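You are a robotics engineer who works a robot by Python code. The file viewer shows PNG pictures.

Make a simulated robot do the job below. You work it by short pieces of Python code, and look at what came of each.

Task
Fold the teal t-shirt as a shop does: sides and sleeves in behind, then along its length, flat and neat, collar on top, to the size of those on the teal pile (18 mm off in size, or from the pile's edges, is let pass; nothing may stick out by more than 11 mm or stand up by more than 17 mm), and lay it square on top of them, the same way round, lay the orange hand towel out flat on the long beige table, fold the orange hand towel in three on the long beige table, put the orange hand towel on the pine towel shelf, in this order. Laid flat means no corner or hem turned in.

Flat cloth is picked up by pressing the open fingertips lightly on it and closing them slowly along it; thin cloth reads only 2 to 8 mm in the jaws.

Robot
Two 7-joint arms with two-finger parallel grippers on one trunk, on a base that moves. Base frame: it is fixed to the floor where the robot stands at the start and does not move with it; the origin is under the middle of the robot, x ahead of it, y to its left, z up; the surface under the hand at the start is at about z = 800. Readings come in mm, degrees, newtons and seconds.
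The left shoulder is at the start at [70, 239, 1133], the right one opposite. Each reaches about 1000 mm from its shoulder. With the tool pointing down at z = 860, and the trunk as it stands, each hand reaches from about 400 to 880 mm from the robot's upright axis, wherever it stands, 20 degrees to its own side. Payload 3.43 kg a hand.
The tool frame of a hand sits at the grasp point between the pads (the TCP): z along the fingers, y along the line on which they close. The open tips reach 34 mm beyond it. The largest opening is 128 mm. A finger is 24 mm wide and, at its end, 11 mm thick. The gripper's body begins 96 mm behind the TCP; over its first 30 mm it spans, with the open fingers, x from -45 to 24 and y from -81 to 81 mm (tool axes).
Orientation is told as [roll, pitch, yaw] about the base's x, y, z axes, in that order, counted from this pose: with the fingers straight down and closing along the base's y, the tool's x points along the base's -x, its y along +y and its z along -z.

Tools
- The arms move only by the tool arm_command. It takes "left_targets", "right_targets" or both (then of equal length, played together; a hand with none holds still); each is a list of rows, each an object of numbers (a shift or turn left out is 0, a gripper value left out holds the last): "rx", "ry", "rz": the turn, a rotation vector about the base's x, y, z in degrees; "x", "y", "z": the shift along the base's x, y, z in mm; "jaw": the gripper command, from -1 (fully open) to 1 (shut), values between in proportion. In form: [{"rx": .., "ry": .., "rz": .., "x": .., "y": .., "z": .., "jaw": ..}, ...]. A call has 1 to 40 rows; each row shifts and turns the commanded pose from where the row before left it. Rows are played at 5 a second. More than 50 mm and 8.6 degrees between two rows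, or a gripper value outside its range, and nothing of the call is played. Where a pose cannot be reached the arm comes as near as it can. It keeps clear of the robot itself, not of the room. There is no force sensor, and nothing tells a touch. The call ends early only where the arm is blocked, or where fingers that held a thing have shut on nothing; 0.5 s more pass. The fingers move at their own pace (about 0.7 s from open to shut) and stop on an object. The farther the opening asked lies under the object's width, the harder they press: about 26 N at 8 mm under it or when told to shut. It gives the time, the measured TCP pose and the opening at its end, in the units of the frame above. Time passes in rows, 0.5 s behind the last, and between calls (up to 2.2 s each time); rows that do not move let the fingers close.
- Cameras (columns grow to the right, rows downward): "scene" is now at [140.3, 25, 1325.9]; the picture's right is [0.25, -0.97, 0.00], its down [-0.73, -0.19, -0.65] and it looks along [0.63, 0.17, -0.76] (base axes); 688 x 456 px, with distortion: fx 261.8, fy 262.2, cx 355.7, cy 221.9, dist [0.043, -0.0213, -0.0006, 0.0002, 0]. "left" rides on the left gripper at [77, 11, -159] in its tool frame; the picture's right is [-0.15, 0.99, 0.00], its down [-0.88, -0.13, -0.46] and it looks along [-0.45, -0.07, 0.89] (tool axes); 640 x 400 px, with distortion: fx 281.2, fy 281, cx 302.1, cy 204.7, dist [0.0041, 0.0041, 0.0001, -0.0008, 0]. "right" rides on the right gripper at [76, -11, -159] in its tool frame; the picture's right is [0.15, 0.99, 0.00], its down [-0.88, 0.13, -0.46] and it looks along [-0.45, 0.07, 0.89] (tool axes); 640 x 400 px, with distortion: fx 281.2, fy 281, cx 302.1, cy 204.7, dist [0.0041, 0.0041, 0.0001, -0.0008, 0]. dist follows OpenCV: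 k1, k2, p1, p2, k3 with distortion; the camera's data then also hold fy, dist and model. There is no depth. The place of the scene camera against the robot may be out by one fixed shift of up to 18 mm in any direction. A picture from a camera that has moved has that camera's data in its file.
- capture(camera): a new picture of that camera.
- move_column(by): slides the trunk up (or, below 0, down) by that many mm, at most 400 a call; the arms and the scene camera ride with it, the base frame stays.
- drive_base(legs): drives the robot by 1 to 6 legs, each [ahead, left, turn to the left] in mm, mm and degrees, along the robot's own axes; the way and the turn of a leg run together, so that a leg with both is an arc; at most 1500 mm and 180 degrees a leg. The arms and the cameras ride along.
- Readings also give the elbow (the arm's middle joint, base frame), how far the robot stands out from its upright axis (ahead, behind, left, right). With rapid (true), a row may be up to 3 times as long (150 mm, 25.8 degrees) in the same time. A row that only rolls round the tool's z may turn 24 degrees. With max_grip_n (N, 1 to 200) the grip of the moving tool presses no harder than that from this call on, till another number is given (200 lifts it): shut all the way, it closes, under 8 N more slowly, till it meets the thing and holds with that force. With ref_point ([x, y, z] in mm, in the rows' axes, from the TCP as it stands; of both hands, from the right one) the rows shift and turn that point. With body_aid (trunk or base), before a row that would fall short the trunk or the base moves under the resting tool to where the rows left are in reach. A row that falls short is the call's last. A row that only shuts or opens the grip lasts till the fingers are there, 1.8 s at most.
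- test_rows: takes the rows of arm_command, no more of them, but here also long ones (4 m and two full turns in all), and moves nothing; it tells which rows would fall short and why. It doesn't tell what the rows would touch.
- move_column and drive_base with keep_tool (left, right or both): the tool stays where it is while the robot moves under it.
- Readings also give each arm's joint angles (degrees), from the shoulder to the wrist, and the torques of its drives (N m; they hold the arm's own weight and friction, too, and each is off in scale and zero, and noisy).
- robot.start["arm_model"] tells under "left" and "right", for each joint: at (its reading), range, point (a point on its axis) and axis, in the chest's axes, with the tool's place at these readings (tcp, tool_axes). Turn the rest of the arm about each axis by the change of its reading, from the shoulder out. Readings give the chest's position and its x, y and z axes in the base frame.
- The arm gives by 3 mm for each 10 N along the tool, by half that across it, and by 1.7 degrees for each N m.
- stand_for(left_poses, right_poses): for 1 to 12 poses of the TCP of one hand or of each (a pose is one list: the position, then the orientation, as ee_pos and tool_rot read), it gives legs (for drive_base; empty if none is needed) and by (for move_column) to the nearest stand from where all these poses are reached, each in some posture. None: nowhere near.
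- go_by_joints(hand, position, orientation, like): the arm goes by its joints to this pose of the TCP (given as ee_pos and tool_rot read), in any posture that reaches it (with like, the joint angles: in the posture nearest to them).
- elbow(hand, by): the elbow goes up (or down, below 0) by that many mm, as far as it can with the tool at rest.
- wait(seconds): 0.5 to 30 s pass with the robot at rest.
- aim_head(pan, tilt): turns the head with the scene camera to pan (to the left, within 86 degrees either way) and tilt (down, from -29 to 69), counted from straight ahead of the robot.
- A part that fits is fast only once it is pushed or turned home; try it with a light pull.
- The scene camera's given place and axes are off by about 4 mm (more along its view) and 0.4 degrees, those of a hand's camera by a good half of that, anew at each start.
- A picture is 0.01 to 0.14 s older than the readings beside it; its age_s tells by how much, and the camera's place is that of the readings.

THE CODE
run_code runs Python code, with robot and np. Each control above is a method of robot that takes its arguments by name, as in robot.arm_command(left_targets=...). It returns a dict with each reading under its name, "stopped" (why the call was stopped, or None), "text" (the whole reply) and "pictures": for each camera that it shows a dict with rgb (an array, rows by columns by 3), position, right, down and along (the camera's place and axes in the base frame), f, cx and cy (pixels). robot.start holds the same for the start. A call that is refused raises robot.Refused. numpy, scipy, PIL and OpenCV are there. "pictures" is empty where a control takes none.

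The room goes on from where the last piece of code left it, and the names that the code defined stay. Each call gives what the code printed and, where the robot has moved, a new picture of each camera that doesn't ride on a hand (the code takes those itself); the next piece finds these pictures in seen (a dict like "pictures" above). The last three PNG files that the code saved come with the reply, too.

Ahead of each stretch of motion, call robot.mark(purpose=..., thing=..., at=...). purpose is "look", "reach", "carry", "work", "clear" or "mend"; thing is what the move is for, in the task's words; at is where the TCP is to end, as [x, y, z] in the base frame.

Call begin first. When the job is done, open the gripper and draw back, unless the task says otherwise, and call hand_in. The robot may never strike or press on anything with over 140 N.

Request:
begin()

```text
The code runs in /workdir/runs/start0.
time_s: 0.0
left_ee_pos: [366.0, 498.2, 1426.9]
left_tool_rot: [0.0, -0.1, 0.0]
left_finger_gap: 128.0
left_joint angles: [5.1, 146.7, 10.4, 72.3, 144.7, -115.2, -1.4]
left_joint torques: [6.44, 13.96, 3.58, -5.44, 0.0, -0.11, -0.05]
left_elbow: [70.0, 470.0, 1496.0]
right_ee_pos: [362.3, -5.6, 1459.3]
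right_tool_rot: [0.0, 0.1, 0.0]
right_finger_gap: 128.0
right_joint angles: [164.6, 7.0, -113.0, 67.6, -18.1, 111.6, -120.8]
right_joint torques: [10.83, 4.34, 1.91, -7.54, -0.03, -0.17, -0.05]
right_elbow: [196.0, -262.0, 1543.0]
trunk travel left (down, up): [-613.0, 327.0]
robot x, y, heading: [0.6, -0.4, -0.1]
stands out: [420.0, 300.0, 580.0, 340.0]
chest position: [2.4, 1.7, 1132.9]
chest axes: [[1.0, -0.0001, -0.002], [0.0001, 1.0, -0.0015], [0.002, 0.0015, 1.0]]
head pan, tilt: [14.7, 49.0]
at 0 s; pictures: scene
```

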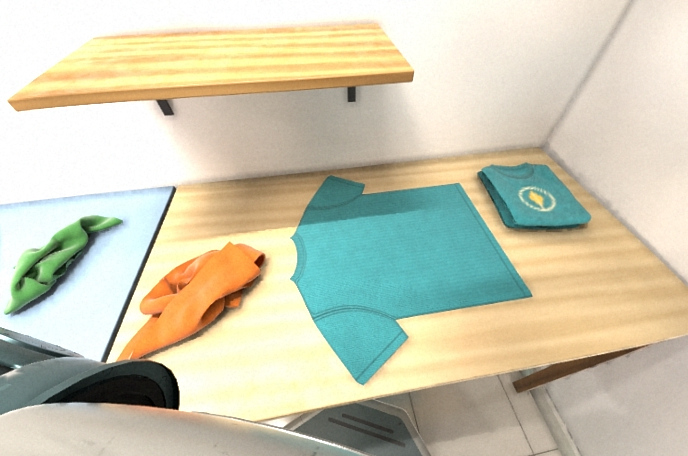

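```python
import numpy as np, cv2
from PIL import Image
s=robot.start
for k,v in s.items():
    if k not in('pictures','text'): print(k,v)
p=s['pictures']['scene']
for k,v in p.items():
    if k!='rgb': print(k,v)
print(s['text'])
Image.fromarray(p['rgb']).resize((1376*1,912),Image.LANCZOS).save('a.png')
```

```text
stopped None
time_s 0.0
left_ee_pos [366.0, 498.2, 1426.9]
left_tool_rot [0.0, -0.1, 0.0]
left_finger_gap 128.0
left_joint angles [5.1, 146.7, 10.4, 72.3, 144.7, -115.2, -1.4]
left_joint torques [6.44, 13.96, 3.58, -5.44, 0.0, -0.11, -0.05]
left_elbow [70.0, 470.0, 1496.0]
right_ee_pos [362.3, -5.6, 1459.3]
right_tool_rot [0.0, 0.1, 0.0]
right_finger_gap 128.0
right_joint angles [164.6, 7.0, -113.0, 67.6, -18.1, 111.6, -120.8]
right_joint torques [10.83, 4.34, 1.91, -7.54, -0.03, -0.17, -0.05]
right_elbow [196.0, -262.0, 1543.0]
trunk travel left (down, up) [-613.0, 327.0]
robot x, y, heading [0.6, -0.4, -0.1]
stands out [420.0, 300.0, 580.0, 340.0]
chest position [2.4, 1.7, 1132.9]
chest axes [[1.0, -0.0001, -0.002], [0.0001, 1.0, -0.0015], [0.002, 0.0015, 1.0]]
head pan, tilt [14.7, 49.0]
arm_model {'left': {'at': [5.06, 146.72, 10.39, 72.33, 144.66, -115.18, -1.42], 'range': [[-66.0, 170.0], [-23.0, 147.0], [-147.0, 147.0], [2.0, 144.0], [-164.0, 164.0], [-115.0, 115.0], [-172.0, 172.0]], 'point': [[67.7, 161.6, 0.7], [67.7, 237.7, 0.8], [58.0, 308.1, 108.0], [67.1, 467.4, 364.0], [152.3, 488.3, 434.5], [358.7, 493.4, 533.2], [359.1, 493.5, 478.2]], 'axis': [[0.0, -1.0, -0.0015], [0.9959, -0.0001, 0.0902], [0.0754, -0.5475, -0.8334], [0.2284, 0.8231, -0.52], [-0.9019, -0.0223, -0.4313], [0.0257, -0.9997, -0.0022], [-0.0065, -0.0024, 1.0]], 'slides': [False, False, False, False, False, False, False], 'tcp': [360.2, 493.9, 297.2], 'tool_axes': [[-1.0, -0.0009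, -0.0065], [-0.0009, 1.0, 0.0024], [0.0065, 0.0024, -1.0]]}, 'right': {'at': [164.61, 6.98, -113.01, 67.58, -18.15, 111.57, -120.82], 'range': [[-66.0, 170.0], [-23.0, 147.0], [-147.0, 147.0], [2.0, 144.0], [-164.0, 164.0], [-115.0, 115.0], [-172.0, 172.0]], 'point': [[67.7, -165.0, 0.2], [67.7, -241.1, 0.1], [101.3, -256.9, 123.2], [193.0, -264.0, 410.5], [247.0, -193.1, 479.2], [355.9, -10.6, 564.1], [356.0, -10.4, 509.1]], 'axis': [[0.0, -1.0, -0.0015], [0.9647, 0.0004, -0.2634], [0.2614, -0.1229, 0.9574], [-0.8754, 0.3876, 0.2888], [0.4755, 0.7976, 0.371], [-0.8588, 0.5122, -0.0005], [0.0022, 0.0028, -1.0]], 'slides': [False, False, False, False, False, False, False], 'tcp': [356.4, -9.9, 328.1], 'tool_axes': [[-1.0, 0.0, -0.0022], [-0.0001, 1.0, 0.0028], [0.0022, 0.0028, -1.0]]}}
position [ 140.3   25.  1325.9]
right [ 2.543e-01 -9.671e-01  9.000e-04]
down [-0.7311 -0.1929 -0.6544]
along [ 0.6331  0.1657 -0.7562]
f 261.8
cx 355.7
cy 221.9
fy 262.2
dist [ 0.043  -0.0213 -0.0006  0.0002  0.    ]
model radial
age_s 0.028
time_s: 0.0
left_ee_pos: [366.0, 498.2, 1426.9]
left_tool_rot: [0.0, -0.1, 0.0]
left_finger_gap: 128.0
left_joint angles: [5.1, 146.7, 10.4, 72.3, 144.7, -115.2, -1.4]
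left_joint torques: [6.44, 13.96, 3.58, -5.44, 0.0, -0.11, -0.05]
left_elbow: [70.0, 470.0, 1496.0]
right_ee_pos: [362.3, -5.6, 1459.3]
right_tool_rot: [0.0, 0.1, 0.0]
right_finger_gap: 128.0
right_joint angles: [164.6, 7.0, -113.0, 67.6, -18.1, 111.6, -120.8]
right_joint torques: [10.83, 4.34, 1.91, -7.54, -0.03, -0.17, -0.05]
right_elbow: [196.0, -262.0, 1543.0]
trunk travel left (down, up): [-613.0, 327.0]
robot x, y, heading: [0.6, -0.4, -0.1]
stands out: [420.0, 300.0, 580.0, 340.0]
chest position: [2.4, 1.7, 1132.9]
chest axes: [[1.0, -0.0001, -0.002], [0.0001, 1.0, -0.0015], [0.002, 0.0015, 1.0]]
head pan, tilt: [14.7, 49.0]
at 0 s; pictures: a.png
```

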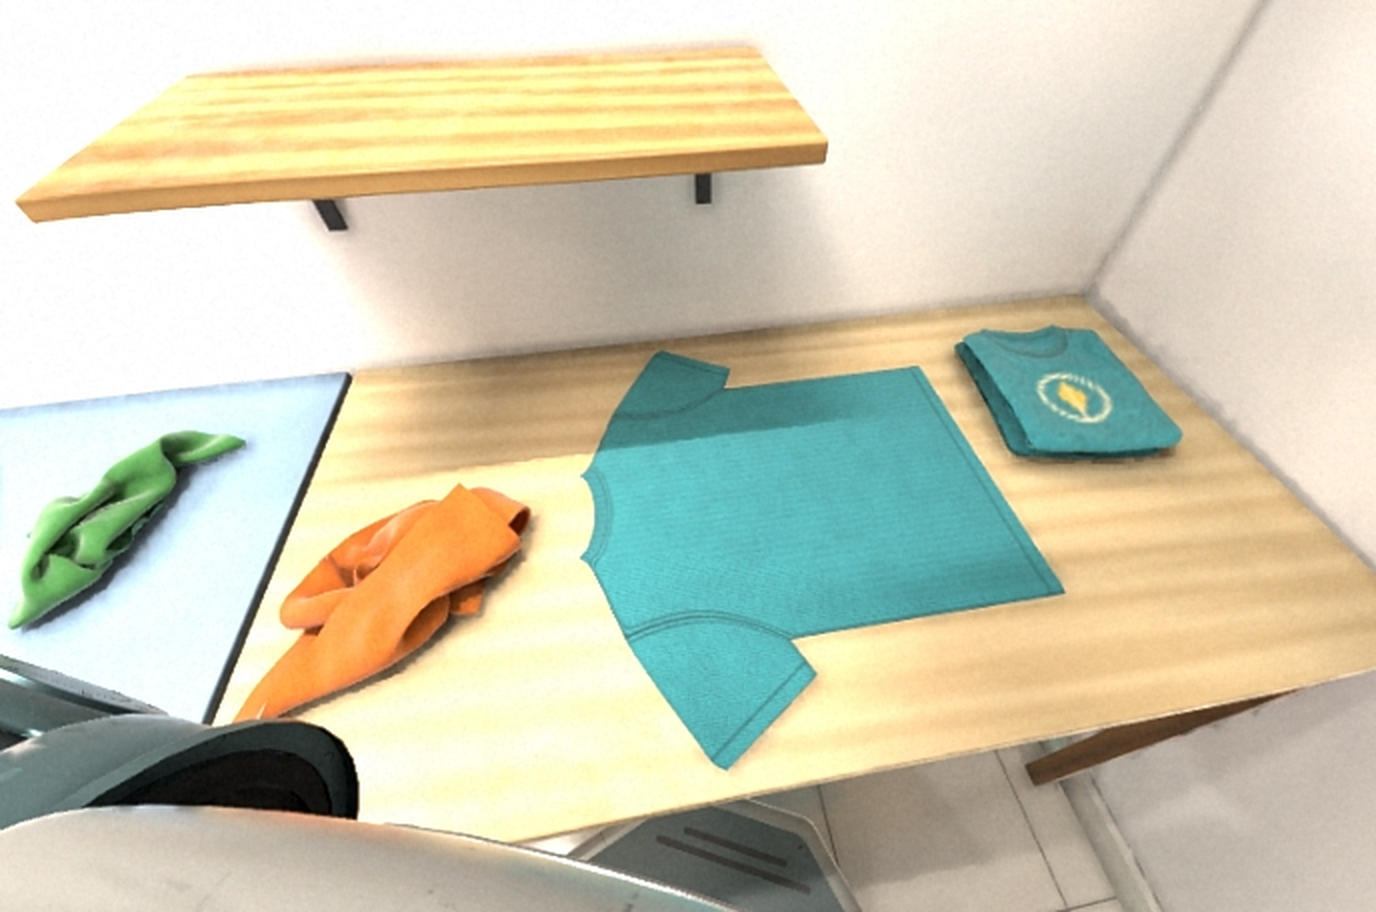

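```python
def K(p): return np.array([[p['f'],0,p['cx']],[0,p.get('fy',p['f']),p['cy']],[0,0,1.]])
def Rm(p): return np.array([p['right'],p['down'],p['along']],float)
def ray(p,u,v):
    x=cv2.undistortPoints(np.array([[[u,v]]],float),K(p),np.array(p.get('dist',np.zeros(5)),float))[0,0]
    d=Rm(p).T@np.array([x[0],x[1],1]); return d/np.linalg.norm(d)
def onz(p,u,v,z=800):
    d=ray(p,u,v);o=np.array(p['position'],float);return o+d*(z-o[2])/d[2]
def proj(p,P):
    P=np.atleast_2d(np.array(P,float));c=(P-np.array(p['position']))@Rm(p).T
    x=c[:,0]/c[:,2];y=c[:,1]/c[:,2];r=x*x+y*y
    k1,k2,p1,p2,k3=p.get('dist',np.zeros(5))
    f=1+k1*r+k2*r*r+k3*r**3
    xd=x*f+2*p1*x*y+p2*(r+2*x*x);yd=y*f+p1*(r+2*y*y)+2*p2*x*y
    u=p['f']*xd+p['cx'];v=p.get('fy',p['f'])*yd+p['cy']
    bad=(c[:,2]<=1)|(r>3.2)
    u[bad]=-1e4;v[bad]=-1e4
    return np.c_[u,v]
def tri(*obs):
    A=np.zeros((3,3));b=np.zeros(3)
    for p,u,v in obs:
        d=ray(p,u,v);M=np.eye(3)-np.outer(d,d);A+=M;b+=M@np.array(p['position'])
    X=np.linalg.solve(A,b)
    return X,[np.round(proj(p,X)[0]-[u,v],1) for p,u,v in obs]
def top(p,x0,x1,y0,y1,z=800,s=1.0,grid=50,name=None):
    # up = +x, left = +y
    W=int((y1-y0)*s);H=int((x1-x0)*s)
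    Y,X=np.meshgrid(y1-np.arange(W)/s,x1-np.arange(H)/s)
    uv=proj(p,np.c_[X.ravel(),Y.ravel(),np.full(X.size,z)]).astype(np.float32)
    im=cv2.remap(p['rgb'],uv[:,0].reshape(H,W),uv[:,1].reshape(H,W),cv2.INTER_CUBIC)
    raw=im.copy()
    if grid:
        ov=im.copy()
        for x in range(int(np.ceil(x0/grid)*grid),int(x1)+1,grid):
            r=int((x1-x)*s);cv2.line(ov,(0,r),(W,r),(0,0,0),1)
        for y in range(int(np.ceil(y0/grid)*grid),int(y1)+1,grid):
            c=int((y1-y)*s);cv2.line(ov,(c,0),(c,H),(0,0,0),1)
        im=cv2.addWeighted(ov,.22,im,.78,0)
        g2=grid*2 if grid*s<50 else grid
        for x in range(int(np.ceil(x0/g2)*g2),int(x1)+1,g2):
            cv2.putText(im,str(x),(2,int((x1-x)*s)-2),0,.4,(255,0,0),1)
        for y in range(int(np.ceil(y0/g2)*g2),int(y1)+1,g2):
            cv2.putText(im,str(y),(int((y1-y)*s)+2,12),0,.4,(255,0,0),1)
    if name: Image.fromarray(im).save(name)
    return raw
def cap(c):
    r=robot.capture(camera=c);return r['pictures'][c]
def sv(p,name,k=2,box=None):
    im=Image.fromarray(p['rgb'])
    if box: im=im.crop(box)
    im.resize((int(im.width*k),int(im.height*k)),Image.LANCZOS).save(name)
S0=p;L0=cap('left');R0=cap('right')
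top(S0,100,1000,-900,800,s=.9,name='a.png')
sv(L0,'b.png');sv(R0,'c.png')
for q in(L0,R0): print({k:v for k,v in q.items() if k!='rgb'})
```

```text
{'position': array([ 289.2,  509.6, 1586.6]), 'right': array([ 1.468e-01,  9.891e-01, -8.000e-04]), 'down': array([ 0.8799, -0.1302,  0.4569]), 'along': array([ 0.4518, -0.0677, -0.8896]), 'f': 281.2, 'cx': 302.1, 'cy': 204.7, 'fy': 281.0, 'dist': array([ 0.0041,  0.0041,  0.0001, -0.0008,  0.    ]), 'model': 'radial', 'age_s': 0.048}
{'position': array([ 286.3,  -16.6, 1618.2]), 'right': array([-1.453e-01,  9.894e-01,  2.000e-04]), 'down': array([0.8821, 0.1294, 0.4529]), 'along': array([ 0.4481,  0.066 , -0.8915]), 'f': 281.2, 'cx': 302.1, 'cy': 204.7, 'fy': 281.0, 'dist': array([ 0.0041,  0.0041,  0.0001, -0.0008,  0.    ]), 'model': 'radial', 'age_s': 0.045}
at 0 s; pictures: a.png, b.png, c.png
```

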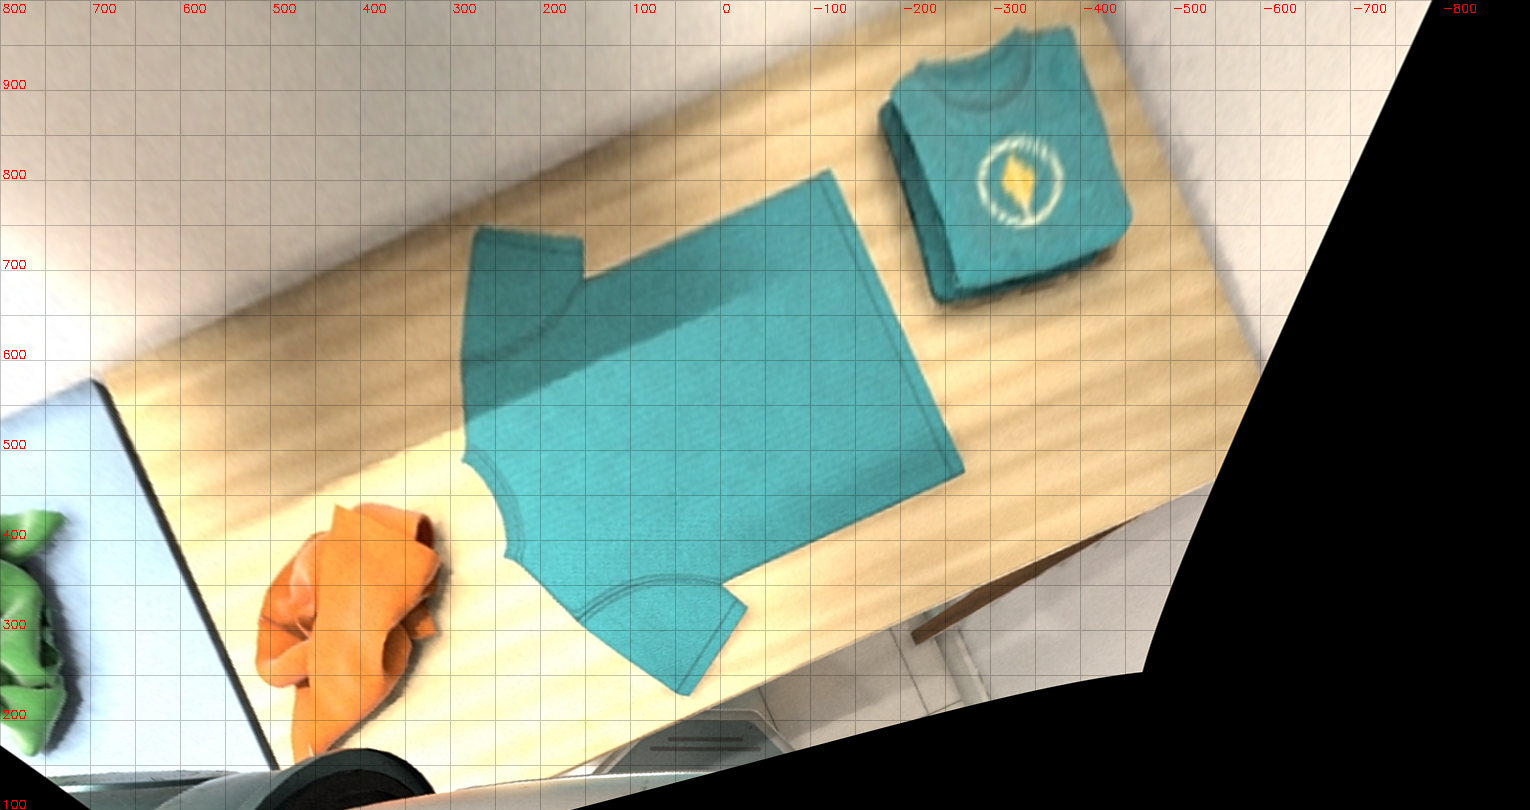

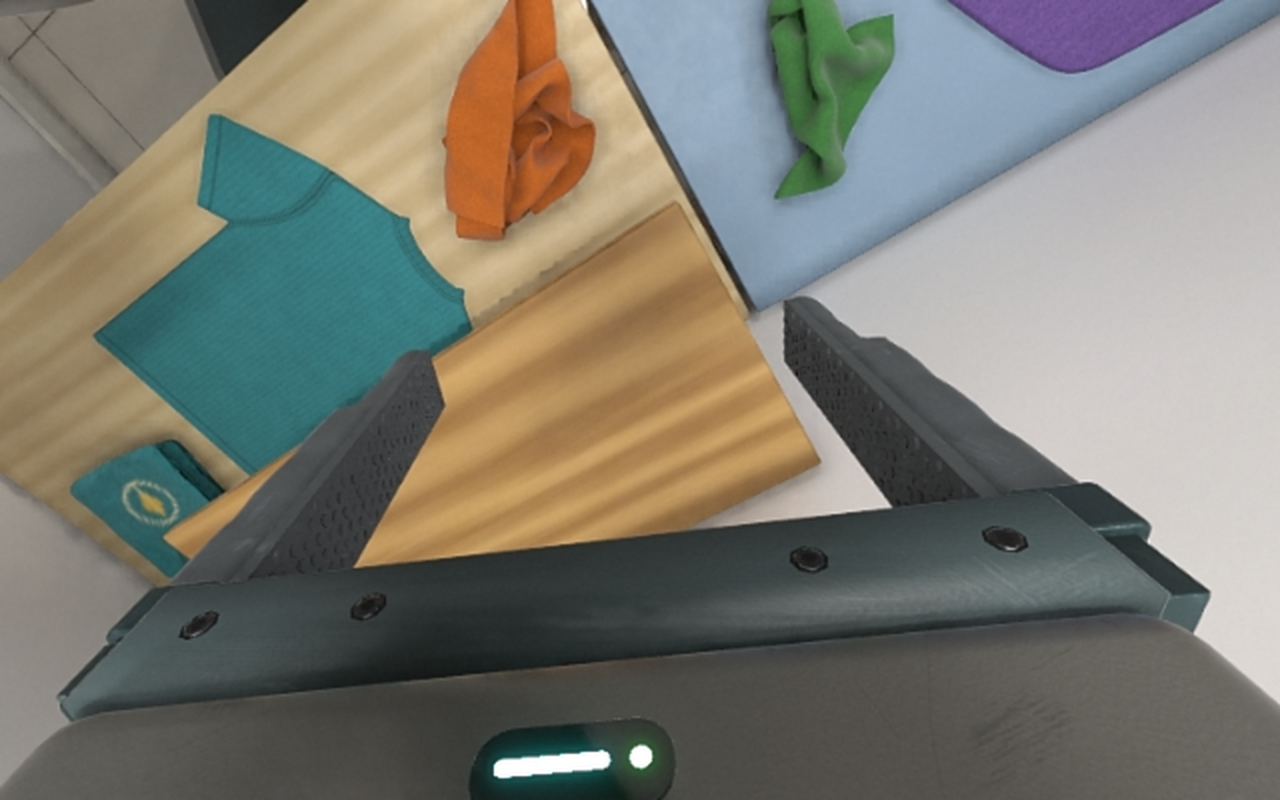

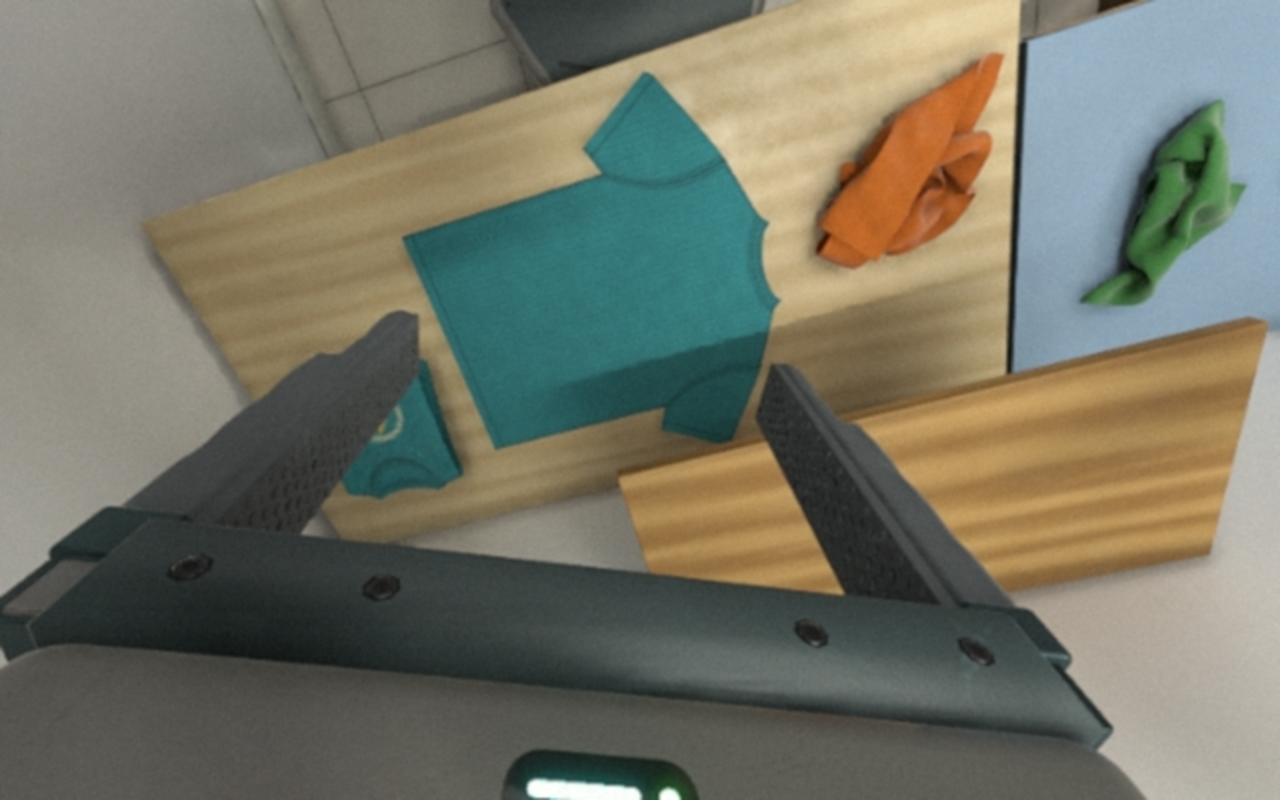

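```python
def T3(s=None,l=None,r=None):
    o=[]
    if s:o.append((S0,s[0]/2-.25,s[1]/2-.25))
    if l:o.append((L0,l[0]/2-.25,l[1]/2-.25))
    if r:o.append((R0,r[0]/2-.25,r[1]/2-.25))
    X,e=tri(*o);return np.round(X,1),e
for n,a in dict(hemnear=((1064,593),(94,336),(403,239)),hemfar=((918,366),None,(498,448)),slvN1=((726,769),(211,114),(647,72)),slvN2=((817,673),(198,205),(584,149)),pitN=((792,640),(227,222),(603,174)),colN=((581,557),(409,218),(769,223)),colF=((581,476),(464,290),(780,302)),slvF1=((659,351),None,(729,442)),slvF2=((729,367),None,(663,428)),shelfFR=((828,143),(164,538),(618,479)),shelfFL=((16,203),(679,203),(1266,322)),shelfBL=((188,76),(820,462),(1210,553)),blue=((346,373),(757,311),None)).items():
    print(n,*T3(*a)); 
    if a[1] and a[2]: print('   hands only',*T3(None,a[1],a[2]))
```

```text
hemnear [ 465.8 -269.5  806.6] [array([1.6, 2.5]), array([0.1, 2.9]), array([ 1.9, -1.1])]
   hands only [ 466.2 -278.2  794.2] [array([0.8, 2. ]), array([ 0.1, -2.1])]
hemfar [ 781.7 -118.   822.7] [array([1. , 0.3]), array([0.8, 0.3])]
slvN1 [220.4  32.2 807.2] [array([0.7, 4.7]), array([0.5, 3.6]), array([ 2.1, -0.4])]
   hands only [216.4  28.  795.6] [array([1. , 2.1]), array([ 0.4, -2.2])]
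slvN2 [316.8 -33.  809.3] [array([1.3, 3.8]), array([0.1, 3.2]), array([ 2.3, -0.5])]
   hands only [314.5 -39.1 795.7] [array([0.9, 1.9]), array([ 0.3, -2. ])]
pitN [342.1  -5.1 809.6] [array([1., 3.]), array([0.2, 3.1]), array([ 2. , -0.9])]
   hands only [340.6  -9.8 798. ] [array([0.8, 2. ]), array([ 0.3, -2.1])]
colN [371.9 232.2 808.1] [array([0.3, 3.2]), array([-0.6,  3.2]), array([ 2.4, -0.3])]
   hands only [370.6 230.7 792.4] [array([0.5, 1.8]), array([ 0.5, -1.7])]
colF [476.8 278.9 806.8] [array([0.4, 2.3]), array([-0.6,  2.9]), array([ 2.1, -0.7])]
   hands only [477.8 278.1 792.4] [array([0.4, 1.9]), array([ 0.4, -1.8])]
slvF1 [710.2 252.  831. ] [array([1. , 0.2]), array([0.9, 0.1])]
slvF2 [699.5 142.3 832.9] [array([1.4, 0.3]), array([1.3, 0.2])]
shelfFR [ 579.2   45.5 1170.3] [array([3., 2.]), array([-0.8,  2.5]), array([ 3.2, -1.2])]
   hands only [ 582.7   40.4 1163.6] [array([0.1, 1.9]), array([ 0.2, -1.9])]
shelfFL [ 352.4  551.  1166.6] [array([-1. ,  3.3]), array([-1.6,  3.7]), array([ 3.4, -0.1])]
   hands only [ 351.5  554.4 1159.3] [array([0.2, 2. ]), array([ 0.9, -1.6])]
shelfBL [ 584.5  655.1 1168.6] [array([-0.4,  2.2]), array([-1.2,  2.3]), array([1.7, 0.2])]
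   hands only [ 586.8  659.8 1162. ] [array([0.2, 1. ]), array([-0. , -0.9])]
blue [563.7 686.5 809.6] [array([-1.5,  1.1]), array([-0.6,  1.7])]
at 0 s; pictures: none, as the robot has not moved
```

```python
from scipy.spatial.transform import Rotation as Ro
from scipy.optimize import least_squares
TH=23.8
def Rz(a): return Ro.from_euler('z',a,degrees=True).as_matrix()
RT=Rz(TH)
def B(p): return RT@np.array(p,float)   # table frame -> base
def T(p): return RT.T@np.array(p,float)
def tp(p):
    q=dict(p)
    for k in('position','right','down','along'): q[k]=T(p[k])
    return q
top(tp(S0),150,900,-850,500,s=1.1,name='a.png')
top(tp(R0),150,900,-850,500,s=1.1,name='b.png')
top(tp(L0),150,900,-850,500,s=1.1,name='c.png')
AM=robot.start['arm_model']
def fk(h,q):
    m=AM[h];R=np.eye(3);t=np.zeros(3);pts=[]
    for i in range(7):
        p=np.array(m['point'][i]);a=np.array(m['axis'][i]);a=a/np.linalg.norm(a)
        pts.append(R@p+t)
        Ri=Ro.from_rotvec(a*np.radians(q[i]-m['at'][i])).as_matrix()
        t=R@(p-Ri@p)+t;R=R@Ri
    return R@np.array(m['tcp'])+t,R@np.array(m['tool_axes']).T,np.array(pts)
for h in('left','right'):
    P,R,pts=fk(h,[0]*7);print(h,P.round(),R.round(2),pts.round(),sep='\n')
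```

```text
left
[   70.   239. -1000.]
[[-1. -0.  0.]
 [-0.  1.  0.]
 [-0.  0. -1.]]
[[  68.  162.    1.]
 [  68.  238.    1.]
 [  68.  238. -128.]
 [ 101.  238. -428.]
 [  69.  238. -535.]
 [  69.  239. -764.]
 [  69.  239. -819.]]
right
[   70.  -239. -1001.]
[[-1.  0.  0.]
 [ 0.  1.  0.]
 [-0.  0. -1.]]
[[  68. -165.    0.]
 [  68. -241.    0.]
 [  68. -241. -129.]
 [ 101. -240. -428.]
 [  69. -240. -536.]
 [  69. -240. -765.]
 [  69. -240. -820.]]
at 0 s; pictures: a.png, b.png, c.png
```

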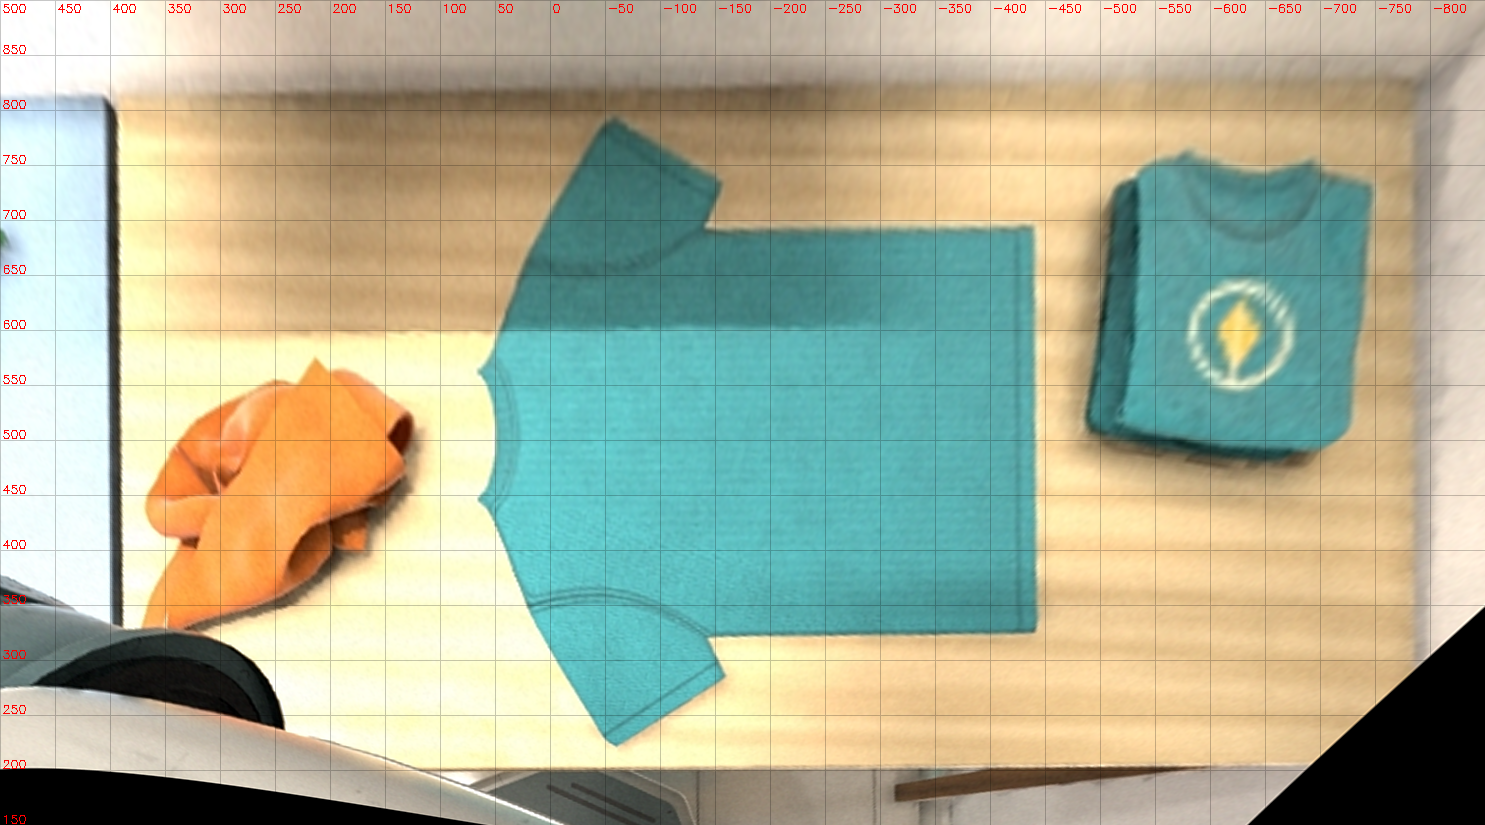

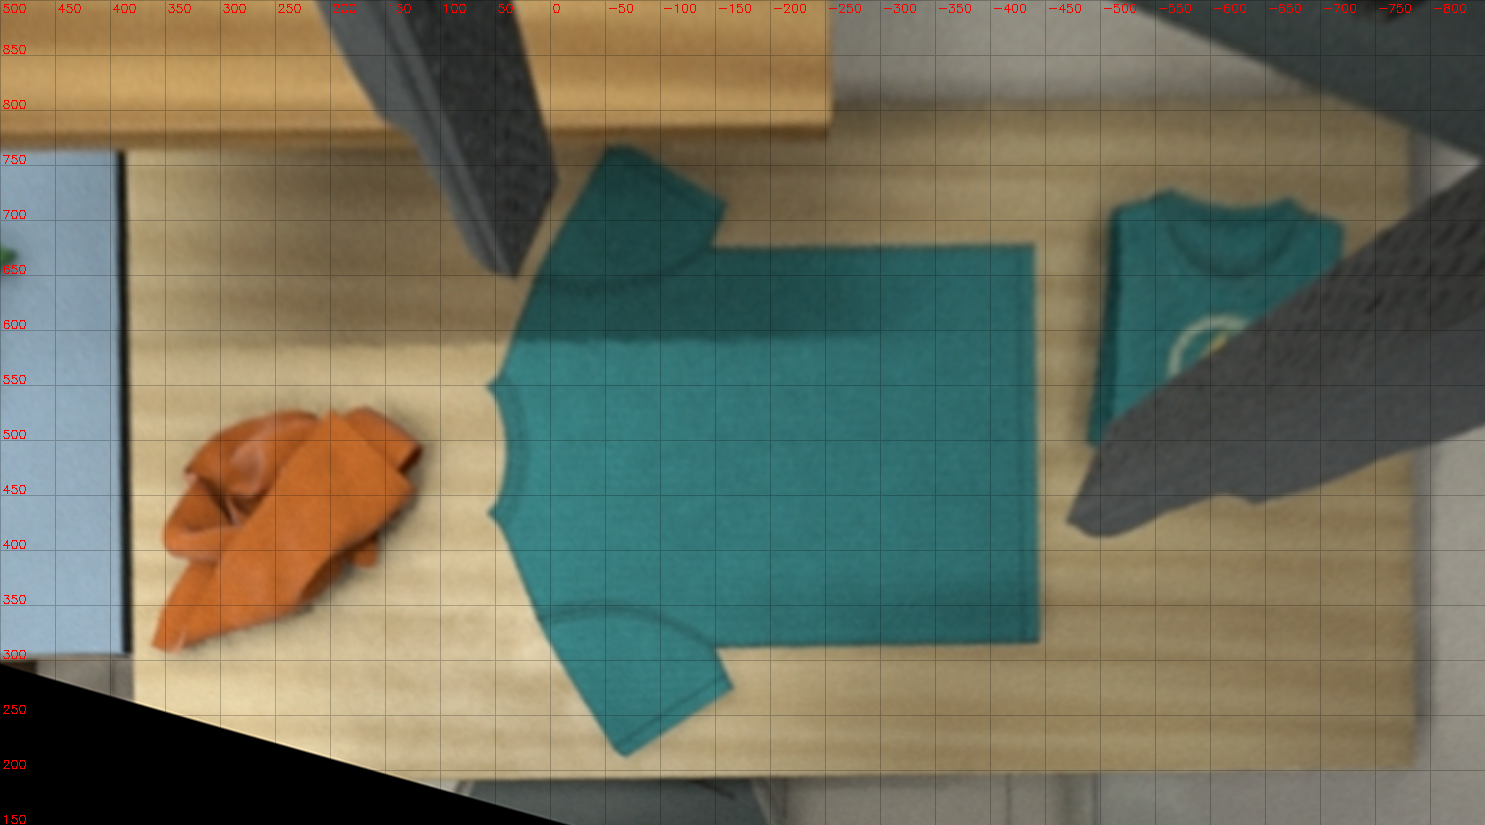

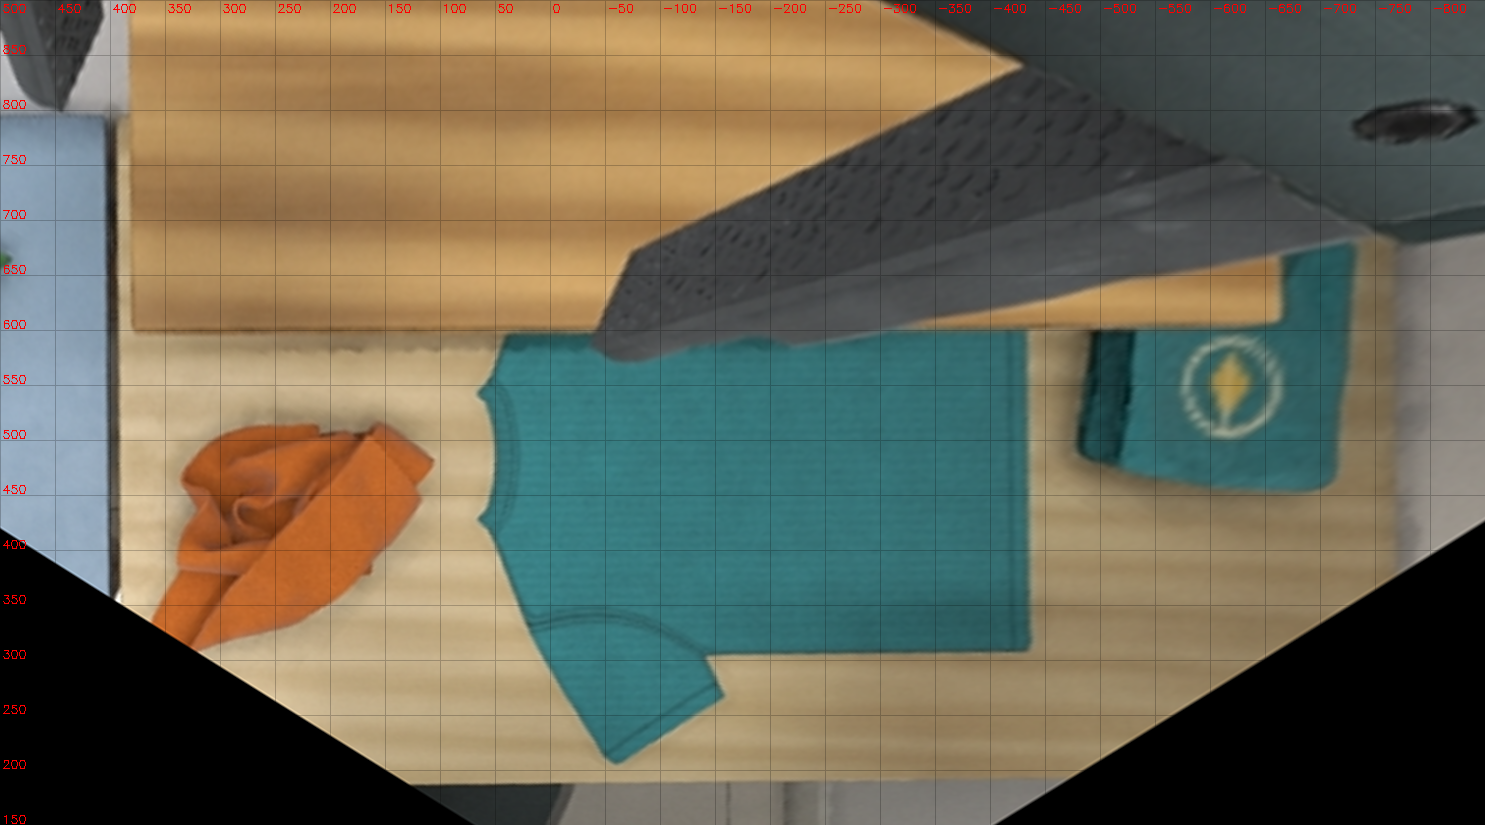

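```python
robot.mark(purpose="look",thing="floor beside the long beige table",at=[362,-6,1459])
r=robot.aim_head(pan=-80,tilt=50)
print(r['text'])
```

```text
time_s: 2.1
left_ee_pos: [365.8, 498.2, 1426.7]
left_tool_rot: [-0.1, -0.1, 0.0]
left_finger_gap: 128.0
left_joint angles: [5.1, 146.7, 10.4, 72.3, 144.7, -115.2, -1.4]
left_joint torques: [6.42, 14.01, 3.31, -5.51, -0.01, -0.1, -0.1]
left_elbow: [70.0, 470.0, 1496.0]
right_ee_pos: [362.1, -5.5, 1459.6]
right_tool_rot: [-0.1, 0.2, 0.0]
right_finger_gap: 128.0
right_joint angles: [164.6, 6.9, -113.0, 67.4, -18.1, 111.7, -120.8]
right_joint torques: [10.78, 4.68, 1.83, -7.4, -0.03, -0.19, -0.04]
right_elbow: [196.0, -261.0, 1543.0]
trunk travel left (down, up): [-613.0, 327.0]
robot x, y, heading: [0.6, -0.4, -0.1]
stands out: [420.0, 300.0, 580.0, 340.0]
chest position: [2.4, 1.6, 1132.9]
chest axes: [[1.0, -0.0001, -0.002], [0.0001, 1.0, -0.0015], [0.002, 0.0015, 1.0]]
head pan, tilt: [-80.1, 50.1]
at 2 s; pictures: scene
```

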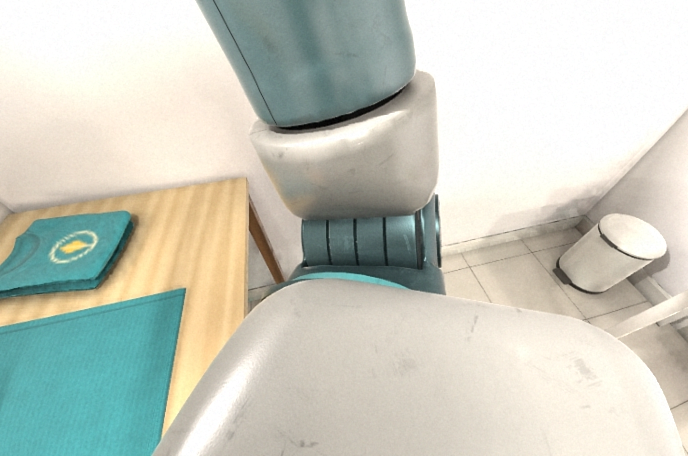

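```python
S1=seen['scene']
print({k:v for k,v in S1.items() if k!='rgb'})
sv(S1,'a.png',2)
top(tp(S1),-1800,500,-1000,400,z=0,s=.45,grid=100,name='b.png')
for n,uv in dict(bin=(560,275),bin2=(590,292),wall=(450,252),corner=(585,222),bar=(612,335)).items(): print(n,T(onz(S1,*uv,z=0)).round())
```

```text
{'position': array([  68.1,  -86.1, 1324.6]), 'right': array([-0.985 , -0.1726,  0.0022]), 'down': array([-0.1336,  0.7542, -0.6429]), 'along': array([ 0.1093, -0.6336, -0.7659]), 'f': 261.8, 'cx': 355.7, 'cy': 221.9, 'fy': 262.2, 'dist': array([ 0.043 , -0.0213, -0.0006,  0.0002,  0.    ]), 'model': 'radial', 'age_s': 0.024}
bin [-1254.  -540.     0.]
bin2 [-1334.  -417.     0.]
wall [-735. -822.    0.]
corner [-1685.  -830.     0.]
bar [-1263.  -208.     0.]
at 2 s; pictures: a.png, b.png
```

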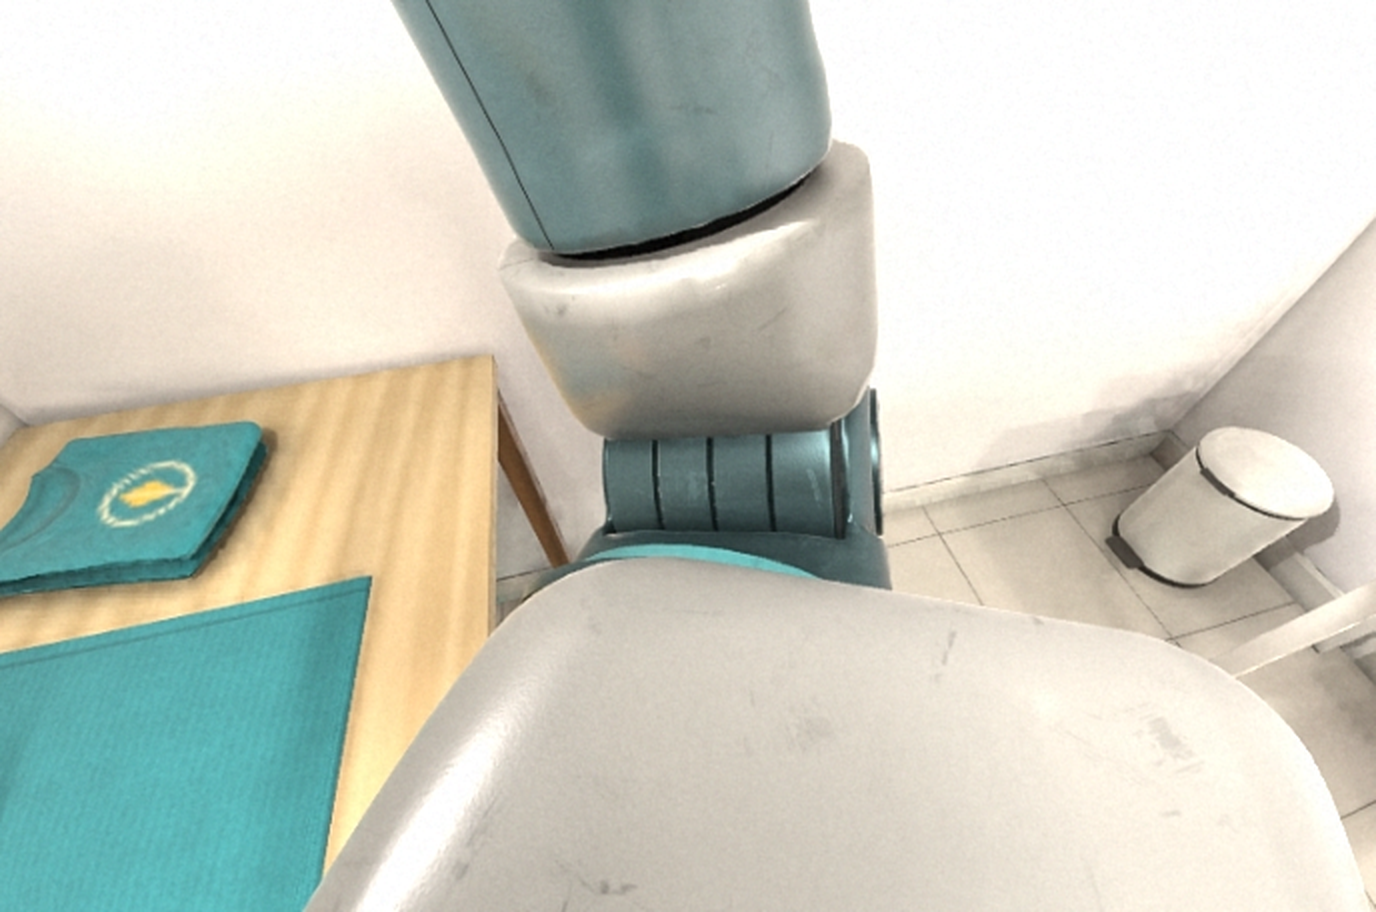

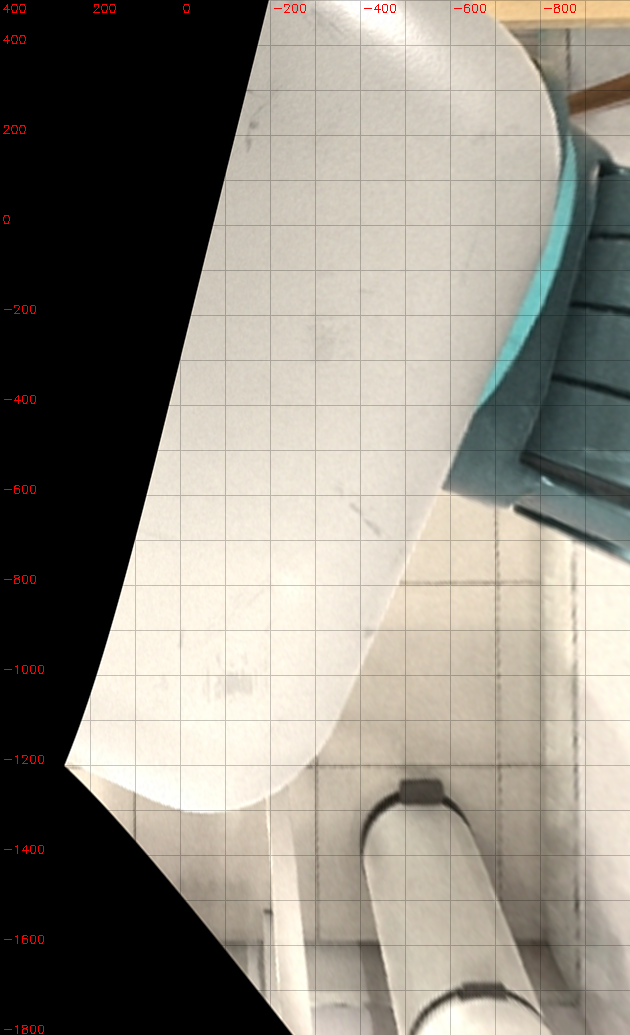

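```python
R0T=np.diag([-1.,1,-1])
def Rax(ax,a): return Ro.from_euler(ax,a,degrees=True).as_matrix()
def ori(yaw=0,lx=0,ly=0):
    # table frame. yaw about vertical; then body leans by lx deg toward +X', ly deg toward +Y'
    v=np.array([-ly,lx,0.]);return Ro.from_rotvec(np.radians(v)).as_matrix()@Rz(yaw)@R0T
def ik(h,P,R,q0,w=0.02,extra=None):
    lo,hi=np.array(AM[h]['range']).T
    q0=np.clip(q0,lo+.5,hi-.5)
    def f(q):
        p,r,pts=fk(h,q)
        e=np.r_[p-P,200*Ro.from_matrix(r@R.T).as_rotvec(),w*(q-q0)]
        return e if extra is None else np.r_[e,extra(pts)]
    s=least_squares(f,q0,bounds=(lo,hi),max_nfev=60)
    return s.x,np.linalg.norm(s.fun[:6])
stand=np.array([-230,-230,1133.])
rng=np.random.default_rng(0)
def fam(h,P,R,n=25):
    lo,hi=np.array(AM[h]['range']).T;out=[]
    for i in range(n):
        q,e=ik(h,np.array(P)-stand,R,rng.uniform(lo,hi))
        if e<1: out.append((q.round(),(fk(h,q)[2][3]+stand).round()))
    for q,el in sorted(out,key=lambda a:a[1][2]): print(q,el)
print('L');fam('left',[235,-85,834],ori())
print('R');fam('right',[330,-420,834],ori())
```

```text
L
[  56.   33.  -58.  126. -108.  115.  -99.] [158. 216. 937.]
[  56.   33.  -58.  126.   72. -115.   81.] [158. 216. 937.]
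[  56.   33.  -58.  126.   72. -115.   81.] [158. 216. 937.]
[  56.   33.  -58.  126.   72. -115.   81.] [158. 216. 937.]
[  56.   33.  -58.  126.   72. -115.   81.] [158. 216. 937.]
[  56.   33.  -58.  126.   72. -115.   81.] [158. 216. 937.]
[  66.   37.  -72.  126. -103.  104.  -95.] [173. 239. 997.]
[ 71.  38. -77. 126.  78. -99.  86.] [ 178.  245. 1023.]
[  73.   38.  -80.  126. -101.   97.  -94.] [ 181.  247. 1036.]
[ 108.   31. -125.  126.  -92.   60.  -90.] [ 204.  208. 1237.]
R
[  60.   35.  -58.  110.   70. -110.   64.] [ 163. -694.  964.]
[  60.   35.  -58.  110. -109.  110. -116.] [ 164. -695.  965.]
[ 81.  40. -87. 110.  82. -89.  69.] [ 181. -723. 1078.]
[  93.   39. -104.  110.   88.  -78.   70.] [ 189. -719. 1142.]
[ 102.   37. -117.  110.  -88.   69. -110.] [ 194. -705. 1191.]
[ 102.   37. -117.  110.   92.  -69.   70.] [ 194. -705. 1191.]
[ 108.   33. -127.  110.  -83.   61. -110.] [ 197. -686. 1231.]
[ 110.   33. -129.  110.   98.  -59.   69.] [ 197. -680. 1240.]
[ 117.   26. -142.  110.  106.  -47.   66.] [ 200. -639. 1292.]
at 2 s; pictures: none, as the robot has not moved
```

```python
TH=24.4;RT=Rz(TH)
ST={}
def upd(r):
    global ST
    ST=r
    return r
def show(r=None):
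    r=r or ST
    print('t',r['time_s'],'stopped',r['stopped'])
    for h in('left','right'):
        print(h,'T',T(r[h+'_ee_pos']).round(1),'rot',r[h+'_tool_rot'],'gap',r[h+'_finger_gap'],'q',r[h+'_joint angles'],'elb',T(r[h+'_elbow']).round(),'tq',r[h+'_joint torques'])
    b=r['robot x, y, heading'];print('base T',T([b[0],b[1],0])[:2].round(1),b[2]-TH,'chest',T(r['chest position']).round(1))
def drive_to(X,Y,hd=0,**kw):
    b=ST['robot x, y, heading'];g=B([X,Y,0])
    d=Rz(-b[2])@np.array([g[0]-b[0],g[1]-b[1],0]);dt=TH+hd-b[2]
    a=np.radians(dt)/2;d=Rz(-dt/2)@d/(np.sinc(a/np.pi))
    return upd(robot.drive_base(legs=[[float(d[0]),float(d[1]),float(dt)]],**kw))
upd(r)
robot.mark(purpose="reach",thing="teal t-shirt",at=B([125,-145,1459]).tolist())
upd(robot.aim_head(pan=-12,tilt=42))
drive_to(-240,-140);show()
```

```text
t 6.6 stopped None
left T [ 126.5  360.1 1426. ] rot [-0.1, 0.0, 24.5] gap 128.0 q [5.0, 146.7, 10.4, 72.3, 144.7, -115.2, -1.4] elb [-170.  331. 1496.] tq [7.06, 14.24, 3.92, -5.36, 0.09, -0.21, -0.01]
right T [ 123.3 -143.6 1459.2] rot [-0.1, 0.2, 24.4] gap 128.0 q [164.6, 6.9, -113.0, 67.4, -18.1, 111.7, -120.8] elb [ -43. -400. 1543.] tq [11.62, 5.45, 2.05, -7.28, 0.07, -0.11, 0.03]
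base T [-240.5 -140.7] 0.20000000000000284 chest [-237.1 -137.1 1132.9]
at 7 s; pictures: scene
```

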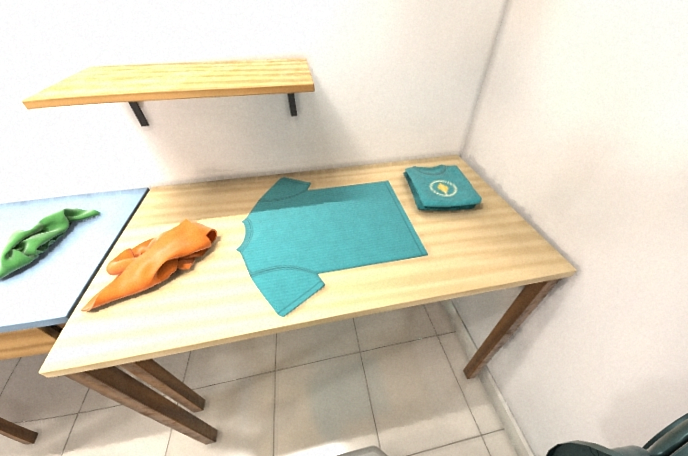

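```python
S2=seen['scene'];L2=cap('left');R2=cap('right')
sv(S2,'a.png',4,(220,150,560,330));sv(L2,'b.png');sv(R2,'c.png')
print({k:v for k,v in S2.items() if k!='rgb'})
```

```text
{'position': array([ -17.7, -180.3, 1337.6]), 'right': array([ 0.2159, -0.9764,  0.0024]), 'down': array([-0.6533, -0.1463, -0.7428]), 'along': array([ 0.7256,  0.1588, -0.6695]), 'f': 261.8, 'cx': 355.7, 'cy': 221.9, 'fy': 262.2, 'dist': array([ 0.043 , -0.0213, -0.0006,  0.0002,  0.    ]), 'model': 'radial', 'age_s': 0.022}
at 7 s; pictures: a.png, b.png, c.png
```

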